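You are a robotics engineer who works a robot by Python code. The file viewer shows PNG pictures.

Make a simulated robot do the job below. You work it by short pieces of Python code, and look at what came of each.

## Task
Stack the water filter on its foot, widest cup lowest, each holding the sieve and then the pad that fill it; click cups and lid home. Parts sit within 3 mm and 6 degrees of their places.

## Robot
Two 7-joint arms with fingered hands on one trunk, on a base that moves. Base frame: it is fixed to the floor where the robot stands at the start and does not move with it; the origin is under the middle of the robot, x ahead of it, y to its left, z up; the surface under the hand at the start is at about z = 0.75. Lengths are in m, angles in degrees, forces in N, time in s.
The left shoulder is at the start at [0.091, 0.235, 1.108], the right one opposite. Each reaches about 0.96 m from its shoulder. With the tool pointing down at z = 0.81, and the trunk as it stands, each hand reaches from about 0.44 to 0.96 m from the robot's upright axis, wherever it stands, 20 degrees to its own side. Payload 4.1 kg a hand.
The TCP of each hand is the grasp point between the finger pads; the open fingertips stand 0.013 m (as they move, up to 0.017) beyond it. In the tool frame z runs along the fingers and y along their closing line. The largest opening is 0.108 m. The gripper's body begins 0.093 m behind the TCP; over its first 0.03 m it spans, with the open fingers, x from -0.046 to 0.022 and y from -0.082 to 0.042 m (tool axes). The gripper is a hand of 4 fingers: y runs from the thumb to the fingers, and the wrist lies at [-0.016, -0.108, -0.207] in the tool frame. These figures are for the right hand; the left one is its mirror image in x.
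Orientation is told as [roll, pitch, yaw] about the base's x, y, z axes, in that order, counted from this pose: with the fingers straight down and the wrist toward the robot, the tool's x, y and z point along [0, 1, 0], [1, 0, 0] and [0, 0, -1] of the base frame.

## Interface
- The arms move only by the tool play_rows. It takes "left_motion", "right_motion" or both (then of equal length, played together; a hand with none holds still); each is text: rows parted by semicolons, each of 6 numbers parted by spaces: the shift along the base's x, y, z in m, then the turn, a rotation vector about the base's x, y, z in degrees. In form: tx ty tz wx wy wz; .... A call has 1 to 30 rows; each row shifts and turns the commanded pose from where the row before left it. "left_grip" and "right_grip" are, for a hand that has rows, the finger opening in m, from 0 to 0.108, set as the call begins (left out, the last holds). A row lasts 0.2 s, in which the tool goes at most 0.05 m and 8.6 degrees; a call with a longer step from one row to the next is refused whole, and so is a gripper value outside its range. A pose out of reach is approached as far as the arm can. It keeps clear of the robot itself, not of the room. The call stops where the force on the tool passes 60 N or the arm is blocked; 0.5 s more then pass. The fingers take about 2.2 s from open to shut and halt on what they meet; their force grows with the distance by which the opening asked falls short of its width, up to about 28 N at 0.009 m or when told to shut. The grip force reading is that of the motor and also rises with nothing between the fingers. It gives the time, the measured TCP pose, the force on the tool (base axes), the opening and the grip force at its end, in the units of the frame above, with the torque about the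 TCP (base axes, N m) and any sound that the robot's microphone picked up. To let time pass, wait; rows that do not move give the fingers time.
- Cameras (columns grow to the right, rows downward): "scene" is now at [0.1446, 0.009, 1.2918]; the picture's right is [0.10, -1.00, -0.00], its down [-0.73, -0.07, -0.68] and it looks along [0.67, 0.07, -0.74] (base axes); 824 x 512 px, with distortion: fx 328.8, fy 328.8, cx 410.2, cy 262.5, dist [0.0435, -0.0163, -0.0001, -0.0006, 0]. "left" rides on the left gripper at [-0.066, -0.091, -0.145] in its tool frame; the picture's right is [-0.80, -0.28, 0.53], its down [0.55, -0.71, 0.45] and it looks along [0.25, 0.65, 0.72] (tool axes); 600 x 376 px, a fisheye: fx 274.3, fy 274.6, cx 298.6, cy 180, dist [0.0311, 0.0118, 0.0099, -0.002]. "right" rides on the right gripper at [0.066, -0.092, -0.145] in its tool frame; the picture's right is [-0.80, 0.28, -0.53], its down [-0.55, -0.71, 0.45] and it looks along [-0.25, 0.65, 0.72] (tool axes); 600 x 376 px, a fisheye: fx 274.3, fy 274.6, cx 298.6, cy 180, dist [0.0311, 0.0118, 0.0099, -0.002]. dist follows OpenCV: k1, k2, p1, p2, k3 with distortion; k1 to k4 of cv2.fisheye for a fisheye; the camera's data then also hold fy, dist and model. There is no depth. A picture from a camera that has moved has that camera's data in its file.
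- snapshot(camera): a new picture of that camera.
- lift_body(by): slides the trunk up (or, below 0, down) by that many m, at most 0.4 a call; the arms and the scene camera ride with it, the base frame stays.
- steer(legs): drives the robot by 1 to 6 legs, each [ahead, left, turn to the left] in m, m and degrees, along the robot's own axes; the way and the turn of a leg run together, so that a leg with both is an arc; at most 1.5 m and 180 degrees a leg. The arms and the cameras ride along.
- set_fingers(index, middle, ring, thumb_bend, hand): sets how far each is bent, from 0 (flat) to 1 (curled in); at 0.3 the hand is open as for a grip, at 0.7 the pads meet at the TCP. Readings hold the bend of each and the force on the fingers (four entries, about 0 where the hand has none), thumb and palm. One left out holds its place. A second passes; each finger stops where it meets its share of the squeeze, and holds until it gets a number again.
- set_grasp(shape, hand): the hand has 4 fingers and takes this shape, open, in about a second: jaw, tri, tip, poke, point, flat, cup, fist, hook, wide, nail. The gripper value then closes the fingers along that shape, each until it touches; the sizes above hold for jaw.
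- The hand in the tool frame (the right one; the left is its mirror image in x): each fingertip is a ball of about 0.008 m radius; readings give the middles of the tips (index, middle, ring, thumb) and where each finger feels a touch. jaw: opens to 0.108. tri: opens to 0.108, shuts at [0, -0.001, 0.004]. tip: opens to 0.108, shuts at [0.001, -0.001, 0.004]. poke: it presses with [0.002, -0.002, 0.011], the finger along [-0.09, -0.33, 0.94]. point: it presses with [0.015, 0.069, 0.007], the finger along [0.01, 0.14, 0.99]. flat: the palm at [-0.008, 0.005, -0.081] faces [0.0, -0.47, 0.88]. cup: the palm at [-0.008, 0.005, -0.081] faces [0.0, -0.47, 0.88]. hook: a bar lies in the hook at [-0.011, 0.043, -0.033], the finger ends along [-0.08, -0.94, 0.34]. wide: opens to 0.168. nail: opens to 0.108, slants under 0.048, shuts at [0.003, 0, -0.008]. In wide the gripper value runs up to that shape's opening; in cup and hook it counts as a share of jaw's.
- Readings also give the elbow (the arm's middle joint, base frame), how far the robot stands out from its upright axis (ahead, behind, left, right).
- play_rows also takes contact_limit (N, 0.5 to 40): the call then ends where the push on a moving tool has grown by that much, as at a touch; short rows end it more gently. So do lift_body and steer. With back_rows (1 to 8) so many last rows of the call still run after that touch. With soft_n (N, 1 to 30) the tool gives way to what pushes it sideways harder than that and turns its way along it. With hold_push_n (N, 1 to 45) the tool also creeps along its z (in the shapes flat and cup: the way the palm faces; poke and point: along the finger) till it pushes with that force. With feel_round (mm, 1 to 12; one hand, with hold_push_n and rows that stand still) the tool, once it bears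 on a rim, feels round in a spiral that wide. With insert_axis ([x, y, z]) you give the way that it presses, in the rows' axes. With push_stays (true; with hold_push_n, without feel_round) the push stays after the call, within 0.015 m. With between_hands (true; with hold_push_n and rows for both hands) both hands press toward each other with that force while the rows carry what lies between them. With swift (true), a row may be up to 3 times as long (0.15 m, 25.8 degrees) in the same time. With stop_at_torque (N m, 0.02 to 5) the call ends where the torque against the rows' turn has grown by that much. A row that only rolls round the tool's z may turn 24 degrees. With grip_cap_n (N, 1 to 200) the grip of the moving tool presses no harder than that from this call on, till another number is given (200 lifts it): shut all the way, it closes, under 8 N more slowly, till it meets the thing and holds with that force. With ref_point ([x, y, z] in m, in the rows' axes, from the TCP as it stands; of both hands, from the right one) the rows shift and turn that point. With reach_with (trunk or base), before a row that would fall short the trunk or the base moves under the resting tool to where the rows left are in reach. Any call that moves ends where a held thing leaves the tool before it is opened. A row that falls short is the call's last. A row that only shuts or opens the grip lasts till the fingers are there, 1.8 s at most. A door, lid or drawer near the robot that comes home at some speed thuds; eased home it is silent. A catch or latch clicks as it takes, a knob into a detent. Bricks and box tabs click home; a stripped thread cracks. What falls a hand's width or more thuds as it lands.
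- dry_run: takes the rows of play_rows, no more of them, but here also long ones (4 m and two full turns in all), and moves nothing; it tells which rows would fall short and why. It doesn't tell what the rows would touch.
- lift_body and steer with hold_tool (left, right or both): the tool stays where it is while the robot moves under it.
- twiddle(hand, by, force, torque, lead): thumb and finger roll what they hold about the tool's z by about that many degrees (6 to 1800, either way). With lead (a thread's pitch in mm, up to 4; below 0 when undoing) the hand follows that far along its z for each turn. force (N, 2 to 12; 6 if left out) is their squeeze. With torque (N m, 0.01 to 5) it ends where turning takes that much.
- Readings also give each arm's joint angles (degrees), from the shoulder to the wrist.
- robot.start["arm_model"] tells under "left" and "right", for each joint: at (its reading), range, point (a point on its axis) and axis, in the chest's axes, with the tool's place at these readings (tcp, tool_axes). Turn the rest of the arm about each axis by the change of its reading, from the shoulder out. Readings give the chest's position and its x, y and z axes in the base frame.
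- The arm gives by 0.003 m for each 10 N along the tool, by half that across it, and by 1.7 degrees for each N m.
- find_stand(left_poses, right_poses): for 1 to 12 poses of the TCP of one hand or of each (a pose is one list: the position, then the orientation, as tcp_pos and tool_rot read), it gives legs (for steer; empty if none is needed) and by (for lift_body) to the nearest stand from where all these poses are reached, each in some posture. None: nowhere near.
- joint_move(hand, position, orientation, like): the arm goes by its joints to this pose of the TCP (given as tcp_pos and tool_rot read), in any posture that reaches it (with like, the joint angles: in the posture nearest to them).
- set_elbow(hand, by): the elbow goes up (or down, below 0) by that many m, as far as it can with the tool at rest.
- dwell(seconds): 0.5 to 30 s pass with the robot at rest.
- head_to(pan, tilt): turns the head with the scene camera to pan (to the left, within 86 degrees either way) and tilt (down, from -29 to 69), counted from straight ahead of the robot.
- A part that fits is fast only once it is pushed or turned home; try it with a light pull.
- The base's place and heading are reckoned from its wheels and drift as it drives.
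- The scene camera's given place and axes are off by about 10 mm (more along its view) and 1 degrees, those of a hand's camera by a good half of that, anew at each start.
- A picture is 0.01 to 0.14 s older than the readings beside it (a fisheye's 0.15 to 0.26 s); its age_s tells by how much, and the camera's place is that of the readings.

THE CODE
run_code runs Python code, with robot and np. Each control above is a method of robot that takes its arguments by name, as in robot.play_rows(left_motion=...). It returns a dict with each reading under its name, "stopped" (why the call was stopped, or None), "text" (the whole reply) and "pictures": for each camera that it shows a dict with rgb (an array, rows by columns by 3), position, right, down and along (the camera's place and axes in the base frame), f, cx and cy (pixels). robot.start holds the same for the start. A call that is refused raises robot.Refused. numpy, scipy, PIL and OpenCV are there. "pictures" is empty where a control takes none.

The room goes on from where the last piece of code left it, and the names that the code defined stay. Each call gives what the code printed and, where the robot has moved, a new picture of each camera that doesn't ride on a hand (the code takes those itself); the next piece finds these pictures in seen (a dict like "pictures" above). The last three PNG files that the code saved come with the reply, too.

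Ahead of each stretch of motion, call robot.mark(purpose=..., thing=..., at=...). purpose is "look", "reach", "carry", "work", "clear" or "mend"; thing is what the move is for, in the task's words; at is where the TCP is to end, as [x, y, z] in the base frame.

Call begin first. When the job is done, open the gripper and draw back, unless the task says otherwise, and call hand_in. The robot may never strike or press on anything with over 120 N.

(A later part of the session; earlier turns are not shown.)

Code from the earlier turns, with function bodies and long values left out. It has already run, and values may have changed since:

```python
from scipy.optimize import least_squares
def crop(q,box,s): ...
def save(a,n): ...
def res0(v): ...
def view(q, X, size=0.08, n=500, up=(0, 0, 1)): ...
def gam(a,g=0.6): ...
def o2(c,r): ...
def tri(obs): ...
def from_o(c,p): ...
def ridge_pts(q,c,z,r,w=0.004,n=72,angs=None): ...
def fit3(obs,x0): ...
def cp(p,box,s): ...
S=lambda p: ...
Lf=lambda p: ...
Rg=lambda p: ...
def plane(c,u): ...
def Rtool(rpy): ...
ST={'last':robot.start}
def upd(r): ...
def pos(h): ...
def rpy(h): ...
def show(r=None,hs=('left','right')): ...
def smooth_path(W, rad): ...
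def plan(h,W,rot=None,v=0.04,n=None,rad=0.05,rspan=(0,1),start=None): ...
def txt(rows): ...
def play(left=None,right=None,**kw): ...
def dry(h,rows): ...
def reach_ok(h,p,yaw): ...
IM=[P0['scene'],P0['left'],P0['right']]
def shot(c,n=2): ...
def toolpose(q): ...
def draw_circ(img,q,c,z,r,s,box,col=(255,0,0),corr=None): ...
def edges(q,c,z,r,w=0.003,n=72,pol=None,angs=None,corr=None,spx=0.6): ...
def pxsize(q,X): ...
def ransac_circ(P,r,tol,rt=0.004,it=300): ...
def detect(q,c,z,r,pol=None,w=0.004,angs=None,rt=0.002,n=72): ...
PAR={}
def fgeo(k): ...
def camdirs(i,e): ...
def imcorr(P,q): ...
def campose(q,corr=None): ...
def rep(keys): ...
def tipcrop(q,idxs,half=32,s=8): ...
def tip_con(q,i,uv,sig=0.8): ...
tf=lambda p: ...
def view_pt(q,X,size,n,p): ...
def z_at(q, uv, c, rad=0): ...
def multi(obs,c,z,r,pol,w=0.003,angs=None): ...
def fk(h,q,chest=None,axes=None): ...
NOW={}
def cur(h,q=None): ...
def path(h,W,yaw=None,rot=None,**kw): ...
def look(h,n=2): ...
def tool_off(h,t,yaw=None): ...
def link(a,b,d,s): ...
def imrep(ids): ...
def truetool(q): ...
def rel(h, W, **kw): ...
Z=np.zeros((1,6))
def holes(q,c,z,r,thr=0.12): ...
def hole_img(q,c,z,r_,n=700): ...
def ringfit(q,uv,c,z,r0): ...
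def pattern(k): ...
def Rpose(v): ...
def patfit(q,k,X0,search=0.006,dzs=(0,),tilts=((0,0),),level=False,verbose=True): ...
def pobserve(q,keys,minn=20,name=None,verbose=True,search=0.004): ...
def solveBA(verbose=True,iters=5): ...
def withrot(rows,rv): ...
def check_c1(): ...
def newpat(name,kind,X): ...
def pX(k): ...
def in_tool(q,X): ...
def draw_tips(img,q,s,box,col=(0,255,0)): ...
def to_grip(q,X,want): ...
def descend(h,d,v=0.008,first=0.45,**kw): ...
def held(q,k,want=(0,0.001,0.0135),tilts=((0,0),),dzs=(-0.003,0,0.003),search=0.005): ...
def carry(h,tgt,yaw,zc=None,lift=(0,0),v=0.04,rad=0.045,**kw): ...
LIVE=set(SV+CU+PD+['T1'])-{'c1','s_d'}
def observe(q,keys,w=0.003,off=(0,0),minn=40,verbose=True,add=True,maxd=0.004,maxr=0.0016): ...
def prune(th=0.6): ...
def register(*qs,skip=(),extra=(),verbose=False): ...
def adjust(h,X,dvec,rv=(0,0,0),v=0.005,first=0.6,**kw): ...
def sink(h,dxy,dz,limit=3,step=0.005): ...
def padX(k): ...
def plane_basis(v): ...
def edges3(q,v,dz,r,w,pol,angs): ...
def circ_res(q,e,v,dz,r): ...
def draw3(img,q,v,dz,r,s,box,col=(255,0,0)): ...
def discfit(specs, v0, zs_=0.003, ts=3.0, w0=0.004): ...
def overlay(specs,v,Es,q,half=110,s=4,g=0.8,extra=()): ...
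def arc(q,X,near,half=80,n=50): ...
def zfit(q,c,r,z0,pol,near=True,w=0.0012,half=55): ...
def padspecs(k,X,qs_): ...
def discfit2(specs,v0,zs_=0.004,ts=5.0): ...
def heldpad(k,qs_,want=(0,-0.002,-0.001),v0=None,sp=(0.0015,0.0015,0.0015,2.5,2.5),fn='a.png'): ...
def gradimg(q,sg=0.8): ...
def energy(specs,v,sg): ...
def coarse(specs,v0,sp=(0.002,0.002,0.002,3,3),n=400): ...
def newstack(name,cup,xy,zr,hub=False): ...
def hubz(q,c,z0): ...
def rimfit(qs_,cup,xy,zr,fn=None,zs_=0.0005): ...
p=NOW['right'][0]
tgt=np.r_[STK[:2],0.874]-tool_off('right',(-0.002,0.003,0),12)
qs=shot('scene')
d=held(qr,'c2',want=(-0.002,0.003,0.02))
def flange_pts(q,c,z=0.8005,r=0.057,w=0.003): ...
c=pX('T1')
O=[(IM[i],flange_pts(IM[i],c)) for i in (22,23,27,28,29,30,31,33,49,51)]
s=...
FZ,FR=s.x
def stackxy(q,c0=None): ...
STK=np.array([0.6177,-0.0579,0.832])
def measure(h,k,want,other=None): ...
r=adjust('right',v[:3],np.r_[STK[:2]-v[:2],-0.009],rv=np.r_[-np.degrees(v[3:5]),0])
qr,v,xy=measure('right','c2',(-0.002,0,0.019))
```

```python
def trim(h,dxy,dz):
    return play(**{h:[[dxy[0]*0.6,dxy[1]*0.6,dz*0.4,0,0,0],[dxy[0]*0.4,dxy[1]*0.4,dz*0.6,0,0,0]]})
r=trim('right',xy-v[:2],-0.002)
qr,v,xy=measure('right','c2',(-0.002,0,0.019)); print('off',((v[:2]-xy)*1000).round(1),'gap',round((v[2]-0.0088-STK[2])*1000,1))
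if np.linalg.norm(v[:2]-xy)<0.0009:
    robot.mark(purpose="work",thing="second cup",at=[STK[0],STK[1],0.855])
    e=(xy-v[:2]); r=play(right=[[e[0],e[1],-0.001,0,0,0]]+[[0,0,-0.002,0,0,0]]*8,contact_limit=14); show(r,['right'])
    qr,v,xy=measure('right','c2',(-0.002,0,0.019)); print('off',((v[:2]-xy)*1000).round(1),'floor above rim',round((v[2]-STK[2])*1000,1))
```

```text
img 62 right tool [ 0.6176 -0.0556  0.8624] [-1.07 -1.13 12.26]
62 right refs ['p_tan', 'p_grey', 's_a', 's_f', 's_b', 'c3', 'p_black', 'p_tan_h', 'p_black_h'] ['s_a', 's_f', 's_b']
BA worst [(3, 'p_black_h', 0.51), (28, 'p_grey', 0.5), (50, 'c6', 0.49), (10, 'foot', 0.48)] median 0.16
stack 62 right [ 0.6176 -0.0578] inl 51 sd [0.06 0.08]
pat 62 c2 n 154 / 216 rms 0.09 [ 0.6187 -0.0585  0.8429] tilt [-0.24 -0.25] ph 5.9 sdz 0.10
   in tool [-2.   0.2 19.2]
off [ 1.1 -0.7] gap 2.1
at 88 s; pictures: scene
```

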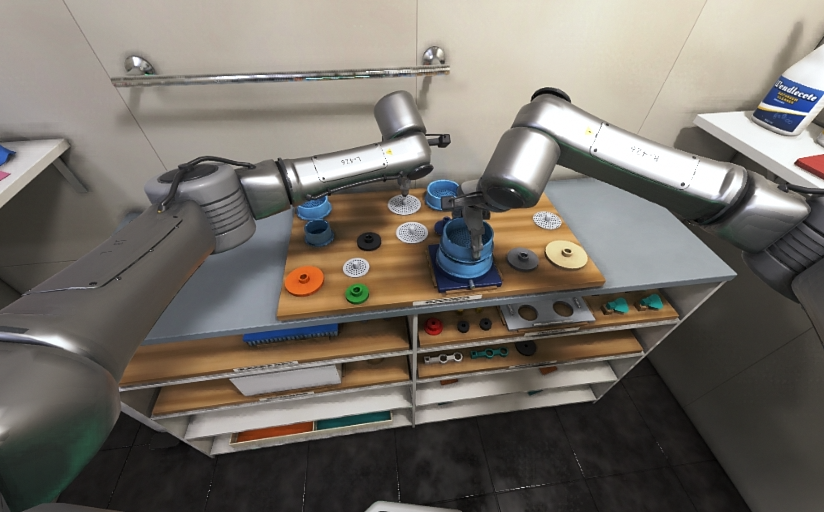

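```python
robot.mark(purpose="work",thing="second cup",at=[STK[0],STK[1],0.855])
def press(h,e,n=8,limit=14):
    r=play(**{h:[[e[0],e[1],-0.0007,0,0,0]]+[[0,0,-0.002,0,0,0]]*n},contact_limit=limit); show(r,[h]); return r
r=press('right',xy-v[:2])
qr,v,xy=measure('right','c2',(-0.002,0,0.019)); print('off',((v[:2]-xy)*1000).round(1),'floor above rim',round((v[2]-STK[2])*1000,1))
```

```text
t 90.7 stopped: stopped in row 9 (right hand): the force on the tool changed by as much as was asked; the commanded pose now lies on the row's line, as far along as the tool got
right [0.6165, -0.0553, 0.8553] [-1.1, -1.3, 12.5] F [-1.0, -2.2, 2.6] M [0.04, -0.02, 0.04] gap 0.0963 gf 28.1 [8.9, 14.9, 0.0, 0.0, 24.1, 0.1]
   tips [[0.0099, 0.0538, 0.0053], [-0.0097, 0.0525, 0.0044], [-0.0277, -0.005, -0.0713], [-0.0067, -0.0516, 0.0022]] q [67.4, 43.9, -55.1, 106.4, -131.8, 82.1, -122.0]
  > right_touch: [[0.0088, 0.0466, -0.0075], [-0.0075, 0.0484, 0.0043], -, [-0.006, -0.047, 0.0011]]
  > right joints allow a turn about the tool's z of: [60.0, -40.0]
  > heard: snap
  > stopped in row 9 (right hand): the force on the tool changed by as much as was asked; the commanded pose now lies on the row's line, as far along as the tool got
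img 63 right tool [ 0.6164 -0.054   0.8558] [-1.13 -1.23 12.23]
63 right refs ['p_tan', 'p_grey', 's_a', 's_f', 's_b', 'c3', 'p_black', 'p_tan_h', 'p_grey_h', 'p_black_h'] ['s_a', 's_f', 's_b']
BA worst [(3, 'p_black_h', 0.51), (28, 'p_grey', 0.5), (50, 'c6', 0.49), (10, 'foot', 0.48)] median 0.16
stack 63 right [ 0.6178 -0.0574] inl 47 sd [0.06 0.08]
pat 63 c2 n 153 / 216 rms 0.09 [ 0.6176 -0.0577  0.8362] tilt [0.11 0.02] ph 6.1 sdz 0.10
   in tool [-2.  -0.4 18.9]
off [-0.2 -0.3] floor above rim 4.2
at 91 s; pictures: scene
```

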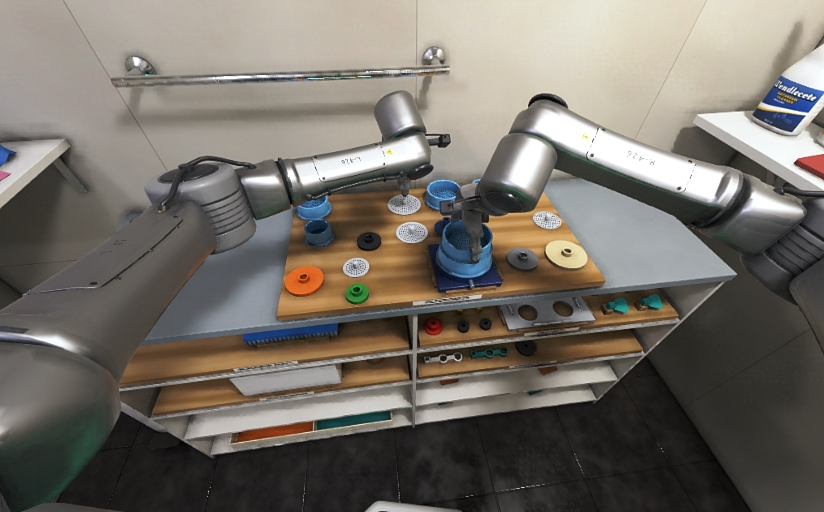

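```python
def pull(h,target=-3.0):
    F=ST['last'][h+'_force'][2]; dz=float(np.clip((F-target)/2.0*0.001,0.0015,0.009))
    r=play(**{h:[[0,0,dz/2,0,0,0]]*2+[[0]*6]*2}); print('pull %.1f mm'%(dz*1000),r.get(h+'_mean force'),[l for l in r['text'].split('\n') if 'heard' in l],r['stopped']); return r
r=pull('right')
assert r['right_mean force'][2]<-1.5
robot.mark(purpose="clear",thing="second cup",at=[STK[0],STK[1],0.897])
r=play(right=Z,right_grip=0.108); show(r,['right'])
r=play(right=rel('right',[[0,0,0.04]],v=0.015))
qr=look('right'); register(qr); xy=stackxy(qr); d=patfit(qr,'c2',np.r_[xy,0.8362]); FLOOR=d['v'][2]; STK=np.r_[d['v'][:2],FLOOR+0.0277]
ql=look('left'); register(ql)
dl=to_grip(ql,pX('s_a'),(0.0005,0.0,0.018)); print(dl)
robot.mark(purpose="reach",thing="second sieve",at=[0.823,0.091,0.787])
upd(robot.set_grasp(shape='nail',hand='right'))
tr=np.r_[padX('p_tan')[:2],0.812]; p=NOW['right'][0]
R_=path('right',[[p[0]+0.03,p[1]-0.13,p[2]],tr+[0,0.005,0.05],tr],yaw=0,v=0.035,rad=0.04)
L_=rel('left',[[dl[0],dl[1],dl[2]*0.4],dl],n=len(R_),rad=0.005)
r=play(left=L_,right=R_,right_grip=0.033); show(r)
qr=look('right'); ql=look('left'); register(qr,ql)
print(in_tool(qr,padX('p_tan')),in_tool(ql,pX('s_a')))
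save(tipcrop(ql,[(0,1,3)],80,6),'a.png'); save(crop(qr,(0,0,450,376),3),'b.png')
```

```text
pull 2.8 mm [-1.04, -1.42, -4.78] [] None
t 94.2 stopped: None
right [0.6167, -0.0543, 0.8549] [-1.1, -1.2, 12.4] F [0.9, 0.3, 0.4] M [0.02, 0.01, 0.01] gap 0.1037 gf 0.2 [1.1, 0.1, 0.0, 0.0, 0.3, 0.0]
   tips [[0.0102, 0.0548, 0.0061], [-0.0088, 0.058, 0.0045], [-0.0277, -0.005, -0.0713], [-0.0067, -0.0582, 0.0031]] q [67.5, 43.9, -55.1, 106.5, -131.7, 82.1, -121.9]
  > left_mean force: [0.0, -0.06, -0.12]
  > right_mean force: [0.62, -0.44, -0.31]
  > right_touch: [[0.0091, 0.0468, -0.0064], -, -, -]
  > right joints allow a turn about the tool's z of: [60.0, -40.0]
img 64 right tool [ 0.6173 -0.0569  0.8984] [-1.08 -1.11 12.14]
64 right refs ['p_tan', 'c6', 'c5', 'p_grey', 'p_green', 's_a', 's_f', 's_b', 'c3', 's_c', 'p_black', 'p_tan_h', 'p_grey_h', 'p_green_h', 'p_black_h'] ['s_a', 's_f', 's_b']
BA worst [(3, 'p_black_h', 0.5), (28, 'p_grey', 0.5), (50, 'c6', 0.49), (10, 'foot', 0.48)] median 0.16
stack 64 right [ 0.618  -0.0576] inl 50 sd [0.07 0.08]
pat 64 c2 n 189 / 216 rms 0.09 [ 0.6177 -0.0577  0.8365] tilt [0.13 0.01] ph 6.1 sdz 0.11
img 65 left tool [0.8213 0.0883 0.8284] [ 0.37  0.07 10.23]
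65 left refs ['c5', 's_a', 'c4', 'c3', 's_c'] ['c5', 's_a', 's_b', 'c3']
BA worst [(3, 'p_black_h', 0.5), (28, 'p_grey', 0.5), (50, 'c6', 0.49), (10, 'foot', 0.48)] median 0.16
[ 0.00137711  0.00124935 -0.03573489]
t 99.6 stopped: None
left [0.8237, 0.0885, 0.793] [0.5, -0.1, 10.3] F [0.1, 0.0, 0.9] M [0.04, 0.0, 0.0] gap 0.0305 gf 0.2 [0.1, 0.0, 0.1, 0.1, 0.1, 0.1]
   tips [[-0.0089, 0.0235, 0.0045], [0.0101, 0.0237, 0.0039], [0.0268, -0.0079, -0.0589], [0.0022, -0.0242, 0.0034]] q [69.4, 27.4, -67.9, 71.0, 39.0, -71.8, 72.5]
right [0.6692, -0.2792, 0.8104] [0.2, -0.3, 0.5] F [-0.7, 0.5, -0.3] M [-0.05, -0.05, 0.02] gap 0.0327 gf 0.1 [0.0, 0.0, 0.0, 0.0, 0.0, 0.0]
   tips [[0.0012, 0.0234, -0.007], [-0.0093, -0.0035, -0.051], [-0.0274, -0.0075, -0.0599], [-0.0012, -0.0247, -0.009]] q [53.3, 64.4, -49.5, 97.8, -125.3, 64.8, -134.3]
  > left joints allow a turn about the tool's z of: [80.0, -50.0]
  > right joints allow a turn about the tool's z of: [320.0, -20.0]
img 66 right tool [ 0.6705 -0.2787  0.8111] [ 0.24 -0.34  0.46]
img 67 left tool [0.8242 0.0895 0.7921] [ 0.4   0.08 10.26]
66 right refs ['p_tan', 'c5', 'p_grey', 's_e', 's_c', 'p_tan_h', 'p_grey_h'] ['s_e', 's_c']
67 left refs ['c5', 's_a', 'c4', 'c3'] ['c5', 's_a', 's_b', 'c3']
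BA worst [(66, 'p_tan_h', 0.63), (3, 'p_black_h', 0.5), (28, 'p_grey', 0.5), (50, 'c6', 0.49)] median 0.16
[-0.00270811  0.00093131  0.03164156] [0.00159309 0.0001141  0.01774288]
(np.int64(218), np.int64(145), np.int64(378), np.int64(305))
at 100 s; pictures: scene, a.png, b.png
```

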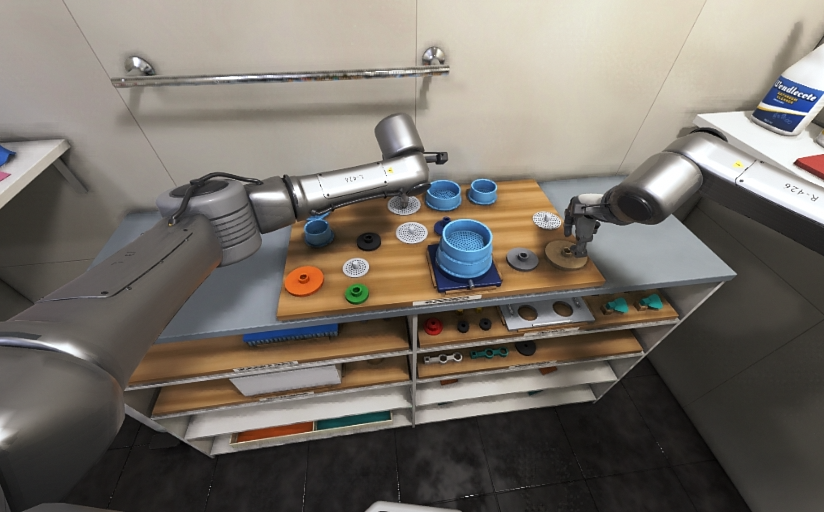

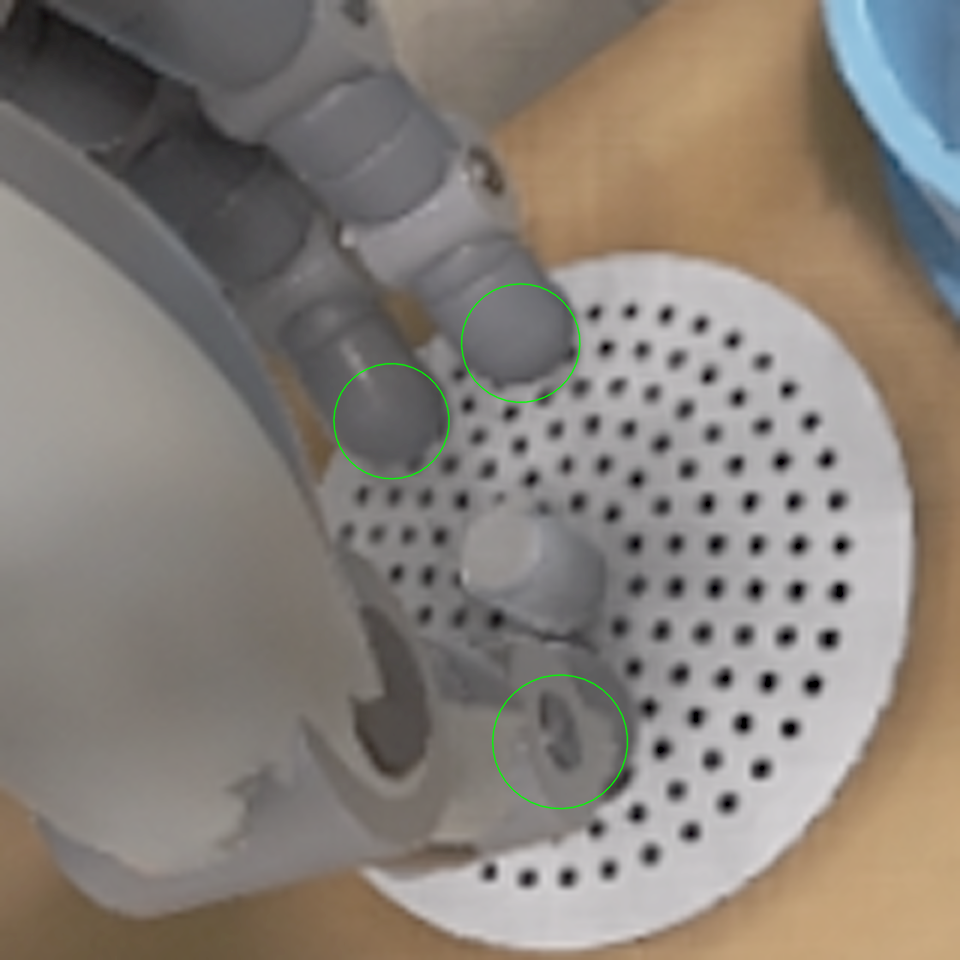

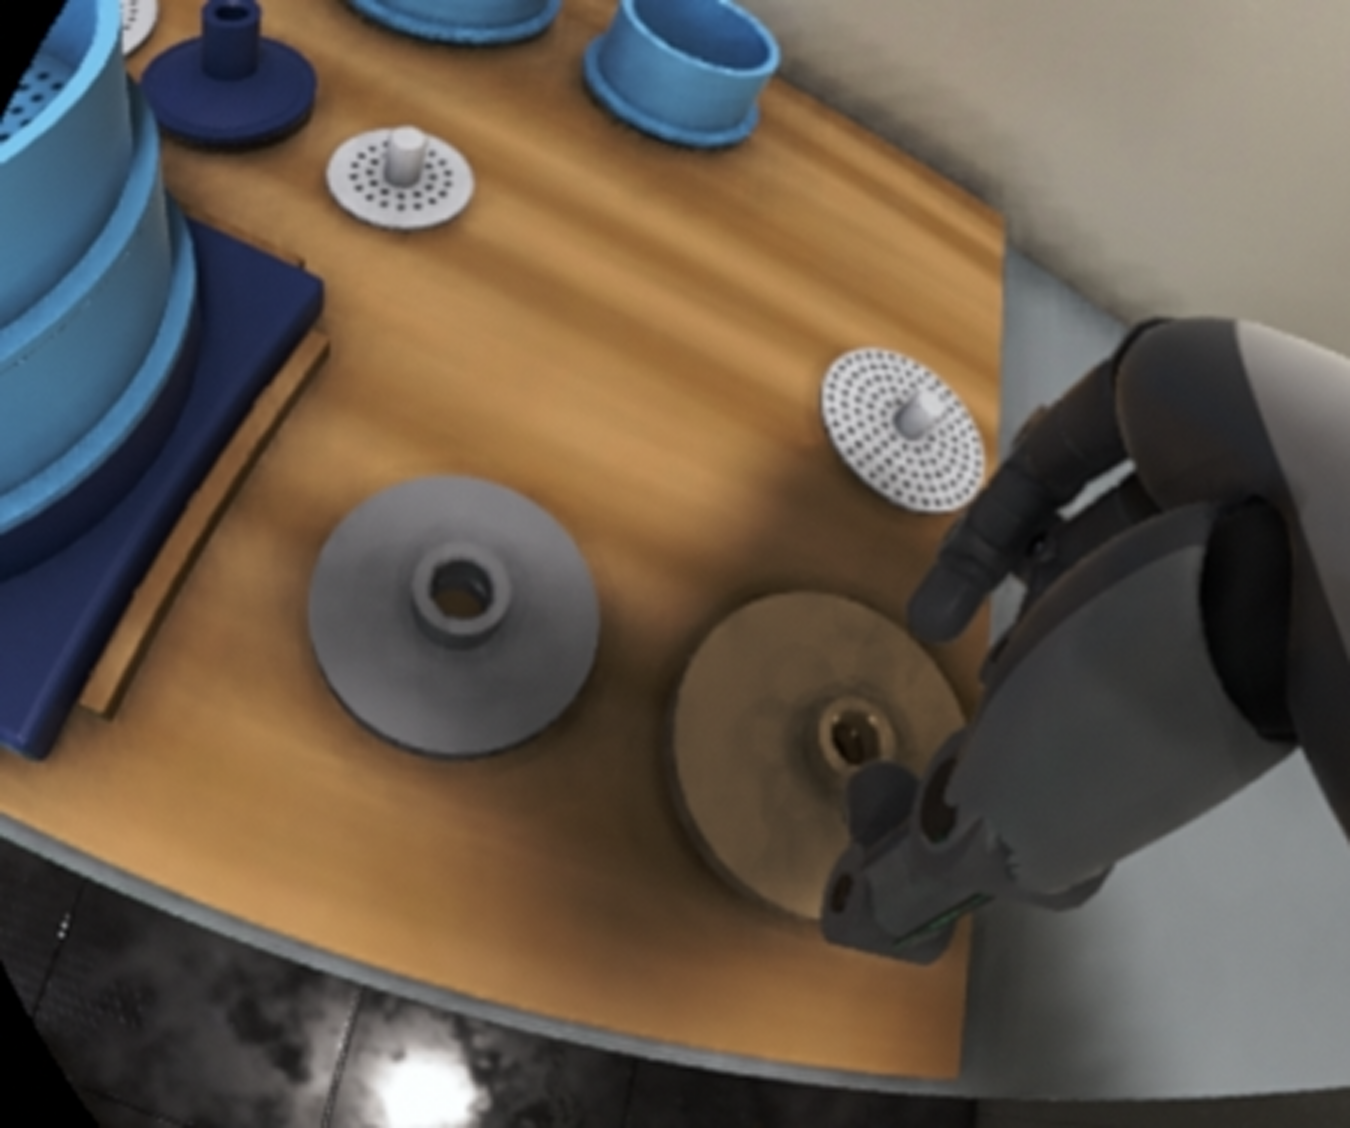

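```python
print(ST['last']['right_elbow'],ST['last']['stands out'])
def grab_sieve(h,q,k,zt):
    d=to_grip(q,pX(k),(0.0003 if h=='left' else -0.0003,0.0,zt)); print('final',(d*1000).round(1))
    r=play(**{h:[np.r_[d[:2]*0.6,d[2]*0.4,0,0,0],np.r_[d[:2]*0.4,d[2]*0.35,0,0,0],np.r_[0,0,d[2]*0.25,0,0,0]]},contact_limit=3)
    r=play(**{h:Z,h+'_grip':0.0},grip_cap_n=10); show(r,[h]); LIVE.discard(k)
    q=look(h); register(q); return q,held(q,k,want=(0,0,zt))
ql,d=grab_sieve('left',ql,'s_a',0.0118)
ff=ST['last']['left_finger forces']
if d is not None and ff[4]>3:
    robot.mark(purpose="carry",thing="second sieve",at=[STK[0],STK[1],FLOOR+0.015])
    p=NOW['left'][0]; tgt=np.r_[STK[:2],STK[2]+0.012+0.015]
    r=play(left=path('left',[p+[-0.012,0,0.085],[0.70,0.02,tgt[2]+0.02],tgt+[0,0,0.02],tgt],yaw=-20,v=0.04,rad=0.035,rspan=(0.25,0.95))); show(r,['left'])
    ql,v,xy=measure('left','s_a',(0,0,0.012)); print('off',((v[:2]-xy)*1000).round(1),'gap',round((v[2]-0.003-STK[2])*1000,1))
    save(crop(ql,(150,60,600,376),3),'a.png')
```

```text
[0.3256, -0.5335, 1.0351] [0.887, 0.289, 0.382, 0.613]
final [-0.1  1.3 -5.9]
t 102.0 stopped: None
left [0.8247, 0.0899, 0.7902] [0.3, 0.0, 10.2] F [-0.8, -0.1, 0.5] M [-0.02, 0.0, -0.02] gap 0.0014 gf 6.9 [3.9, 3.0, 0.0, 0.1, 5.9, 0.0]
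   tips [[-0.0109, 0.0092, 0.0054], [0.0092, 0.008, 0.004], [0.0269, -0.0073, -0.0619], [-0.0012, -0.0104, 0.0022]] q [69.1, 27.3, -68.0, 70.7, 38.7, -71.4, 72.5]
  > left_mean force: [-0.16, -0.13, 0.14]
  > left_touch: [[-0.0048, 0.0046, 0.0049], [0.0052, 0.0054, 0.0042], -, [0.0014, -0.004, 0.0027]]
  > right_mean force: [0.16, 0.11, 0.09]
  > left joints allow a turn about the tool's z of: [80.0, -50.0]
img 68 left tool [0.8233 0.09   0.7866] [ 0.33  0.08 10.16]
68 left refs ['c5', 'c4', 'c3'] ['c5', 's_b', 'c3']
BA worst [(66, 'p_tan_h', 0.63), (3, 'p_black_h', 0.5), (28, 'p_grey', 0.5), (50, 'c6', 0.49)] median 0.16
pat 68 s_a n 93 / 162 rms 0.09 [0.825  0.0907 0.7742] tilt [-0.06 -0.07] ph 9.3 sdz 0.09
   in tool [-0.8  1.7 13.1]
t 104.7 stopped: None
left [0.6174, -0.0553, 0.8911] [0.4, 0.2, -19.5] F [0.2, 1.1, -0.4] M [-0.03, -0.01, 0.03] gap 0.0016 gf 10.3 [8.1, 5.4, 0.0, 0.0, 8.3, 0.0]
   tips [[-0.0109, 0.0092, 0.0054], [0.0101, 0.0082, 0.0042], [0.0263, -0.0054, -0.0708], [-0.0008, -0.0083, 0.0029]] q [72.1, 30.5, -65.8, 113.6, 43.8, -87.4, 72.9]
  > left_touch: [[-0.005, 0.0058, 0.0036], [0.0053, 0.0056, 0.0041], -, [-0.0001, -0.0021, 0.0035]]
  > left joints allow a turn about the tool's z of: [220.0, -110.0]
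img 69 left tool [ 0.6155 -0.0543  0.8909] [  0.46   0.22 -19.61]
69 left refs ['p_tan', 'p_grey', 's_e', 's_b', 'c4', 's_c', 'p_black', 'p_tan_h', 'p_grey_h', 'p_black_h'] ['s_e', 's_b']
BA worst [(66, 'p_tan_h', 0.63), (3, 'p_black_h', 0.5), (28, 'p_grey', 0.5), (10, 'foot', 0.49)] median 0.16
stack 69 left [ 0.6182 -0.0573] inl 59 sd [0.06 0.07]
pat 69 s_a n 88 / 162 rms 0.08 [ 0.6199 -0.0554  0.8781] tilt [4.37 3.06] ph 37.3 sdz 0.09
   in tool [-0.2  3.6 12.5]
off [1.7 1.9] gap 10.9
at 105 s; pictures: scene, a.png
```

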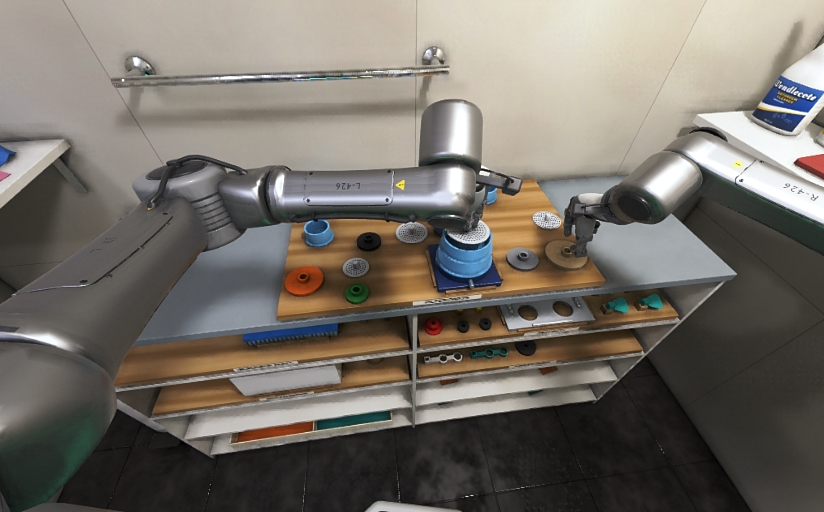

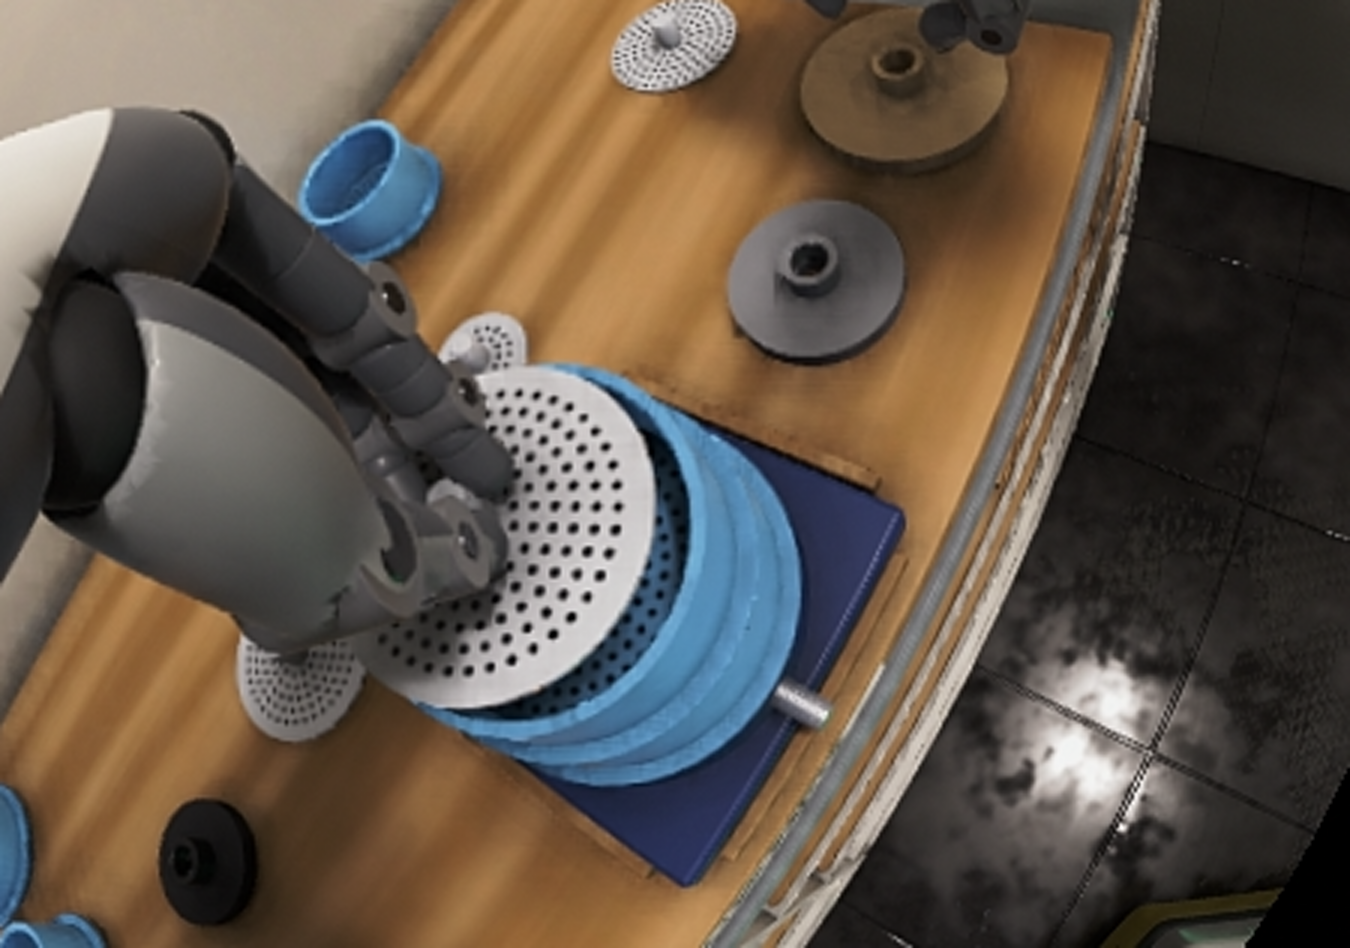

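```python
DSTK=np.array([-0.0003,-0.0001])
def level(h,v,xy,dz):
    rv=np.r_[-np.degrees(v[3:5]),0]
    if np.linalg.norm(rv)<0.8: rv=rv*0
    return adjust(h,v[:3],np.r_[xy-v[:2],dz],rv=rv,v=0.004 if np.linalg.norm(rv)>3 else 0.005)
r=level('left',v,xy+DSTK,-0.0075); show(r,['left'])
ql,v,xy=measure('left','s_a',(0,0.0035,0.0125)); print('off',((v[:2]-xy-DSTK)*1000).round(1),'gap',round((v[2]-0.003-STK[2])*1000,1))
```

```text
t 106.0 stopped: None
left [0.6158, -0.0584, 0.8856] [-2.7, -4.2, -19.5] F [0.4, 0.4, 0.7] M [0.02, 0.02, 0.02] gap 0.0023 gf 10.2 [8.0, 5.1, 0.0, 0.0, 7.6, 0.0]
   tips [[-0.0109, 0.0092, 0.0054], [0.0098, 0.0069, 0.0036], [0.0263, -0.0054, -0.0708], [-0.0009, -0.0092, 0.0024]] q [68.8, 31.6, -65.9, 116.1, 37.7, -84.0, 75.0]
  > left_touch: [[-0.0055, 0.0063, 0.0036], [0.004, 0.0064, 0.0042], -, [-0.0005, -0.0032, 0.0026]]
  > left joints allow a turn about the tool's z of: [230.0, -100.0]
img 70 left tool [ 0.6142 -0.0559  0.8834] [ -2.8   -4.09 -19.43]
70 left refs ['p_tan', 'c5', 'p_grey', 's_e', 's_b', 's_c', 'p_black', 'p_tan_h', 'p_grey_h'] ['s_e', 's_b']
BA worst [(70, 's_c', 0.77), (66, 'p_tan_h', 0.62), (28, 'p_grey', 0.5), (3, 'p_black_h', 0.5)] median 0.16
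stack 70 left [ 0.6181 -0.0574] inl 59 sd [0.06 0.06]
pat 70 s_a n 89 / 162 rms 0.08 [ 0.6188 -0.0591  0.8721] tilt [-0.02  0.13] ph 36.5 sdz 0.09
   in tool [-0.2  3.2 12.3]
off [ 0.9 -1.6] gap 4.9
at 106 s; pictures: scene
```

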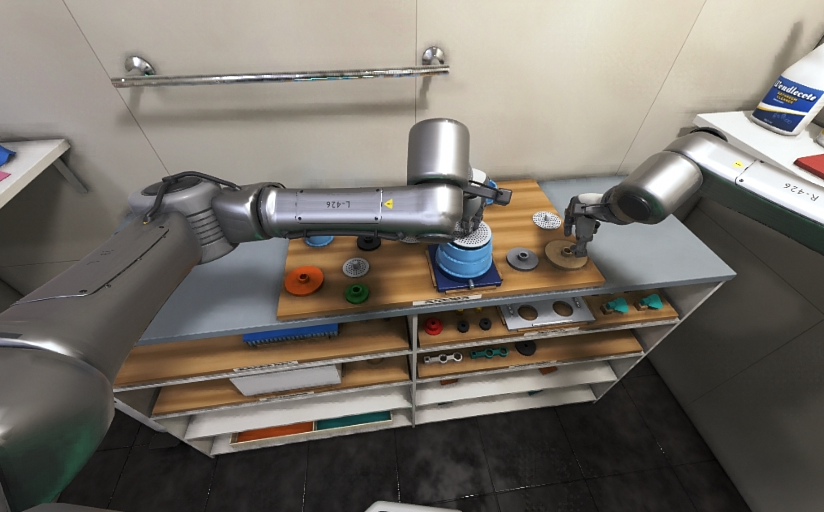

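```python
r=trim('left',xy+DSTK-v[:2],-0.003)
ql,v,xy=measure('left','s_a',(0,0.0035,0.0125)); e=xy+DSTK-v[:2]; print('off',(-e*1000).round(1),'gap',round((v[2]-0.003-STK[2])*1000,1))
if np.linalg.norm(e)<0.001:
    r=sink('left',e,FLOOR+0.003-v[2]-0.001); show(r,['left'])
    ql,v,xy=measure('left','s_a',(0,0.0035,0.0125)); print('off',((v[:2]-xy-DSTK)*1000).round(1),'top over floor',round((v[2]-FLOOR)*1000,1))
save(crop(ql,(150,60,600,376),3),'a.png')
```

```text
img 71 left tool [ 0.6146 -0.0556  0.8808] [ -2.72  -3.99 -19.4 ]
71 left refs ['p_tan', 'c5', 'p_grey', 's_e', 's_b', 'c4', 's_c', 'p_black', 'p_tan_h', 'p_grey_h', 'p_black_h'] ['s_e', 's_b']
BA worst [(70, 's_c', 0.78), (66, 'p_tan_h', 0.62), (3, 'p_black_h', 0.5), (28, 'p_grey', 0.49)] median 0.16
stack 71 left [ 0.6181 -0.0575] inl 59 sd [0.05 0.07]
pat 71 s_a n 89 / 162 rms 0.08 [ 0.6179 -0.0576  0.8683] tilt [ 0.37 -0.56] ph 36.1 sdz 0.09
   in tool [-0.   3.5 12.3]
off [ 0.1 -0. ] gap 1.1
t 108.3 stopped: stopped in row 5 (left hand): the force on the tool changed by as much as was asked; the commanded pose now lies on the row's line, as far along as the tool got
left [0.6149, -0.0568, 0.8718] [-2.6, -4.1, -19.4] F [1.1, 0.9, -0.8] M [0.07, -0.03, 0.05] gap 0.0017 gf 8.2 [5.9, 5.8, 0.0, 0.0, 6.8, 0.0]
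   tips [[-0.0102, 0.0072, 0.0037], [0.0085, 0.0094, 0.0037], [0.0263, -0.0054, -0.0708], [-0.0009, -0.0092, 0.0024]] q [67.6, 31.5, -67.2, 115.9, 36.0, -83.0, 75.5]
  > left_touch: [[-0.0065, 0.0048, 0.0042], [0.0059, 0.0062, 0.0038], -, [-0.0008, -0.003, 0.004]]
  > left joints allow a turn about the tool's z of: [230.0, -100.0]
  > stopped in row 5 (left hand): the force on the tool changed by as much as was asked; the commanded pose now lies on the row's line, as far along as the tool got
img 72 left tool [ 0.6128 -0.0553  0.8721] [ -2.78  -4.14 -19.37]
72 left refs ['p_tan', 'c5', 'p_grey', 's_e', 's_b', 'c4', 's_c', 'p_black', 'p_tan_h', 'p_grey_h', 'p_black_h'] ['s_e', 's_b']
BA worst [(70, 's_c', 0.78), (72, 's_c', 0.71), (66, 'p_tan_h', 0.63), (3, 'p_black_h', 0.5)] median 0.16
stack 72 left [ 0.6178 -0.0577] inl 59 sd [0.05 0.06]
pat 72 s_a n 88 / 162 rms 0.08 [ 0.6172 -0.0587  0.8586] tilt [-3.52  1.88] ph 27.1 sdz 0.09
   in tool [-0.7  3.  12.8]
off [-0.3 -0.9] top over floor 22.1
at 108 s; pictures: scene, a.png
```

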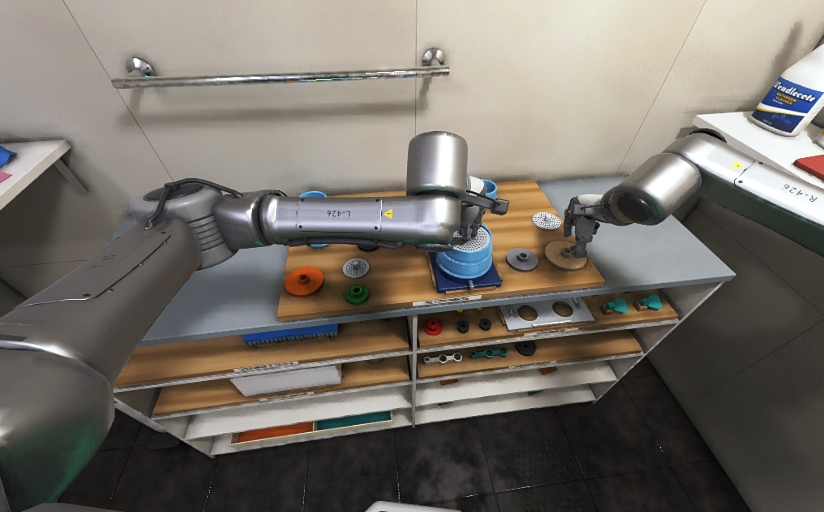

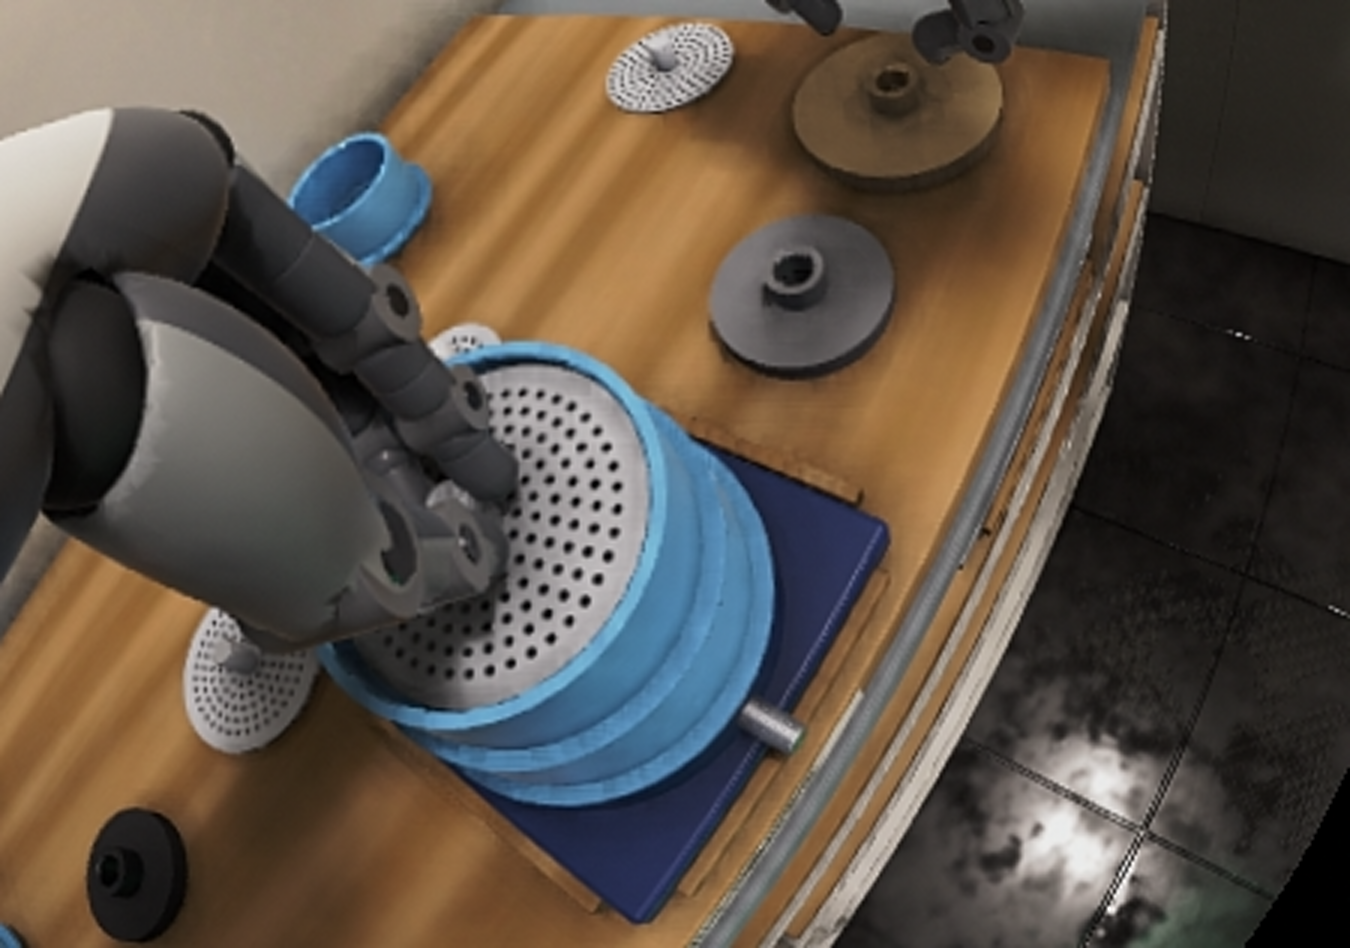

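```python
r=sink('left',(0.0006,0.0013),FLOOR+0.003-v[2]-0.0005,step=0.004); show(r,['left'])
ql,v,xy=measure('left','s_a',(0,0.003,0.0125)); print('off',((v[:2]-xy-DSTK)*1000).round(1),'top over floor',round((v[2]-FLOOR)*1000,1))
save(crop(ql,(150,60,600,376),3),'a.png')
```

```text
t 110.0 stopped: None
left [0.6161, -0.0574, 0.8556] [-2.6, -4.1, -19.4] F [0.3, 0.4, 0.2] M [0.0, 0.0, -0.02] gap 0.0011 gf 7.1 [5.9, 6.1, 0.2, 0.1, 6.1, 0.0]
   tips [[-0.0105, 0.0075, 0.0053], [0.0085, 0.0094, 0.0037], [0.0263, -0.0054, -0.0708], [-0.0009, -0.0092, 0.0024]] q [66.0, 31.1, -68.2, 115.0, 34.0, -81.6, 75.3]
  > left_touch: [[-0.0054, 0.0041, 0.0043], [0.0038, 0.0053, 0.0044], -, [-0.0011, -0.0026, 0.0044]]
  > left joints allow a turn about the tool's z of: [230.0, -100.0]
img 73 left tool [ 0.615  -0.0549  0.8537] [ -2.71  -4.07 -19.55]
73 left refs ['p_tan', 'c5', 'p_grey', 's_e', 's_b', 'c4', 'p_black', 'p_tan_h', 'p_grey_h', 'p_black_h'] ['s_e', 's_b']
BA worst [(70, 's_c', 0.78), (72, 's_c', 0.71), (66, 'p_tan_h', 0.63), (3, 'p_black_h', 0.5)] median 0.16
stack 73 left [ 0.6178 -0.0577] inl 59 sd [0.05 0.06]
pat 73 s_a n 78 / 162 rms 0.12 [ 0.618  -0.058   0.8407] tilt [-2.13  0.81] ph 26.8 sdz 0.10
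   in tool [-0.7  2.9 12.6]
off [ 0.5 -0.2] top over floor 4.2
at 110 s; pictures: scene, a.png
```

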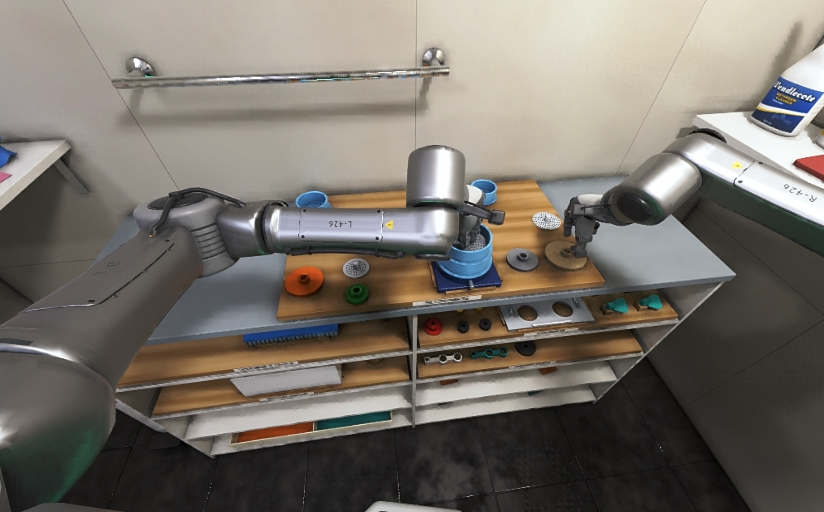

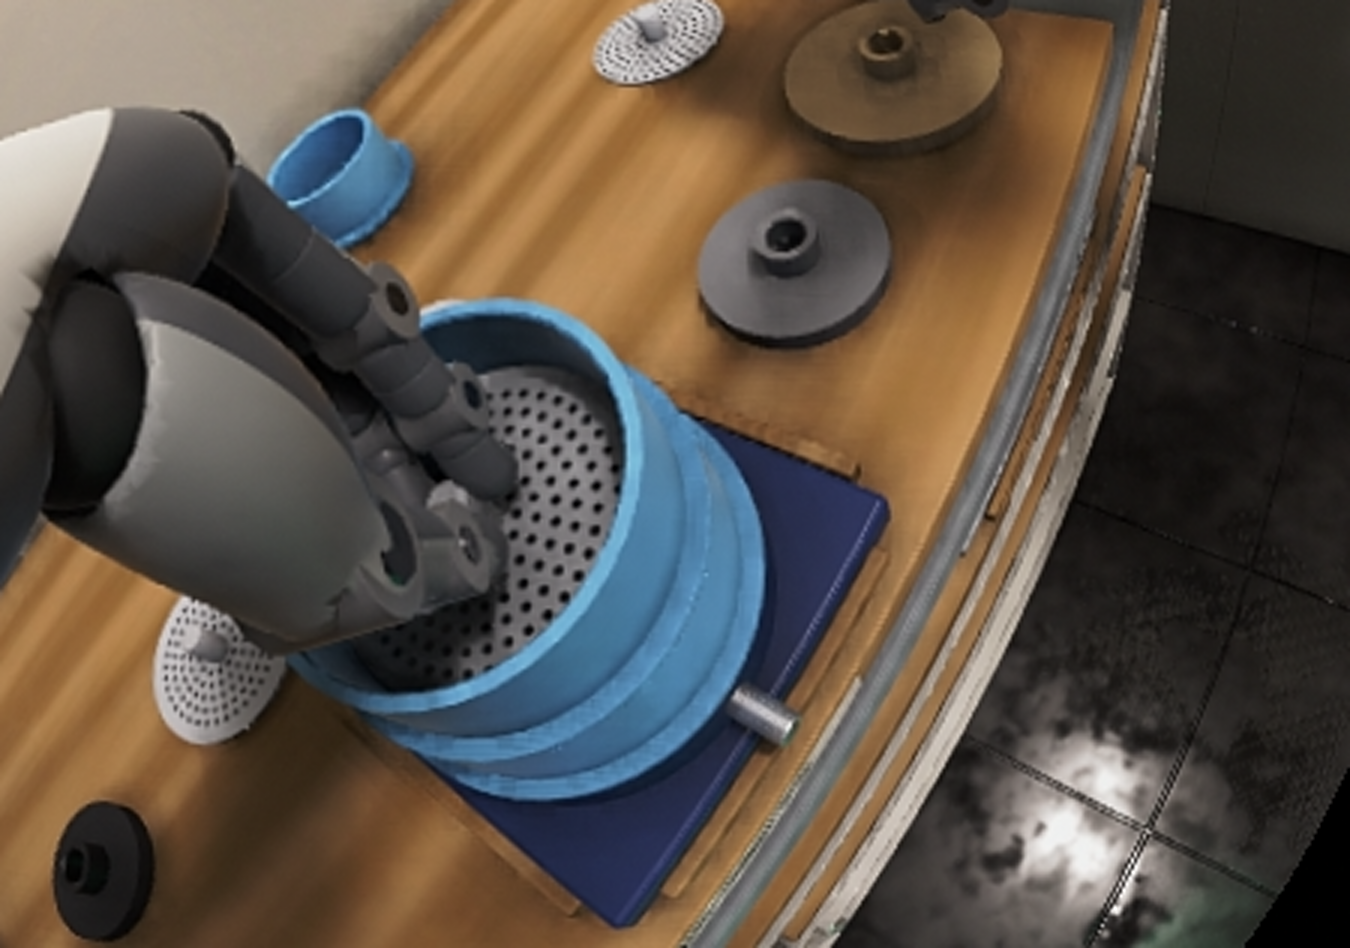

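```python
robot.mark(purpose="clear",thing="second sieve",at=[0.68,0.20,0.88])
r=play(left=Z,left_grip=0.014); show(r,['left'])
r=play(left=rel('left',[[0,0,0.048]],v=0.015))
ql=look('left'); register(ql); xy=stackxy(ql); d=patfit(ql,'s_a',np.r_[xy,FLOOR+0.003]); PIN=d['v'][:2]-xy; print('sieve over floor',round((d['v'][2]-FLOOR)*1000,1),PIN*1000)
assert abs(d['v'][2]-FLOOR-0.003)<0.001
qr=look('right'); register(qr)
robot.mark(purpose="reach",thing="tan pad",at=[0.671,-0.282,0.779])
dr=to_grip(qr,padX('p_tan'),(0.001,-0.001,0.008)); print(dr)
p=NOW['left'][0]
L_=path('left',[p+[0.02,0.09,0.008],(0.68,0.20,0.88)],yaw=-20,v=0.04)
R_=rel('right',[[dr[0],dr[1],dr[2]*0.4],dr],n=len(L_),rad=0.005)
r=play(left=L_,right=R_,left_grip=0.032); show(r)
qr=look('right'); register(qr); print(in_tool(qr,padX('p_tan')))
v=heldpad('p_tan',[qr],v0=np.r_[padX('p_tan'),0,0],sp=(0.0005,0.0005,0.0005,0.3,0.3))
```

```text
t 111.5 stopped: None
left [0.6162, -0.0574, 0.8555] [-2.7, -4.1, -19.4] F [-0.3, 1.2, 0.9] M [-0.03, 0.02, -0.03] gap 0.0136 gf 0.0 [0.1, 0.0, 0.1, 0.0, 0.0, 0.0]
   tips [[-0.0103, 0.0153, 0.0038], [0.0097, 0.0151, 0.0037], [0.027, -0.0078, -0.0611], [-0.0001, -0.0156, 0.0041]] q [66.0, 31.1, -68.2, 115.0, 34.0, -81.6, 75.3]
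  > left_mean force: [0.04, 0.07, -0.02]
  > right_mean force: [-0.02, -0.08, -0.19]
  > left joints allow a turn about the tool's z of: [230.0, -100.0]
img 74 left tool [ 0.6141 -0.0544  0.9014] [ -2.73  -3.93 -19.48]
74 left refs ['p_tan', 'p_grey', 's_e', 's_b', 'c4', 's_c', 'p_black', 'p_tan_h', 'p_grey_h', 'p_black_h'] ['s_e', 's_b']
BA worst [(70, 's_c', 0.78), (72, 's_c', 0.72), (66, 'p_tan_h', 0.62), (74, 's_c', 0.54)] median 0.16
stack 74 left [ 0.6179 -0.0579] inl 57 sd [0.06 0.07]
pat 74 s_a n 133 / 162 rms 0.08 [ 0.6178 -0.0576  0.839 ] tilt [-0.01 -0.03] ph 26.1 sdz 0.12
sieve over floor 2.5 [-0.06716325  0.27799639]
img 75 right tool [ 0.6705 -0.2788  0.8111] [ 0.24 -0.34  0.45]
75 right refs ['p_tan', 'c5', 'p_grey', 's_e', 's_c', 'p_grey_h'] ['s_e', 's_c']
BA worst [(70, 's_c', 0.77), (72, 's_c', 0.72), (66, 'p_tan_h', 0.62), (74, 's_c', 0.54)] median 0.16
[ 0.0020615  -0.00357962 -0.02386633]
t 116.0 stopped: None
left [0.683, 0.1945, 0.8802] [0.5, -0.2, -19.8] F [-0.3, -0.9, 0.6] M [-0.01, 0.0, 0.01] gap 0.0284 gf 0.0 [0.0, 0.1, 0.1, 0.1, 0.0, 0.1]
   tips [[-0.0108, 0.023, 0.0034], [0.0089, 0.0238, 0.0038], [0.0273, -0.0081, -0.0593], [0.0017, -0.0245, 0.0031]] q [59.5, 59.2, -56.8, 114.1, 53.5, -67.9, 49.2]
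right [0.6695, -0.2826, 0.788] [0.2, -0.3, 0.5] F [-0.3, -0.2, 0.2] M [-0.04, 0.04, -0.04] gap 0.0327 gf 0.0 [0.0, 0.1, 0.0, 0.0, 0.0, 0.0]
   tips [[0.0012, 0.0234, -0.007], [-0.0093, -0.0035, -0.051], [-0.0274, -0.0075, -0.0599], [-0.0012, -0.0247, -0.009]] q [51.5, 63.6, -50.3, 96.4, -127.0, 62.3, -134.4]
  > left joints allow a turn about the tool's z of: [200.0, -130.0]
  > right joints allow a turn about the tool's z of: [320.0, -20.0]
img 76 right tool [ 0.6695 -0.2845  0.7883] [ 0.09 -0.26  0.3 ]
76 right refs ['p_tan', 'p_grey', 's_e', 's_c', 'p_tan_h', 'p_grey_h'] ['s_e', 's_c']
BA worst [(70, 's_c', 0.77), (72, 's_c', 0.72), (76, 'p_tan_h', 0.68), (66, 'p_tan_h', 0.62)] median 0.16
[8.21460815e-04 9.62973304e-05 9.58803133e-03]
disc [ 0.6701 -0.2817  0.7794] tilt [0.05 0.32] sd [0.13 0.07 0.25] [0.28 0.23] inl [(52, 90), (21, 36), (24, 36)]
   in tool [ 0.8 -0.1  9.3]
at 116 s; pictures: scene, a.png
```

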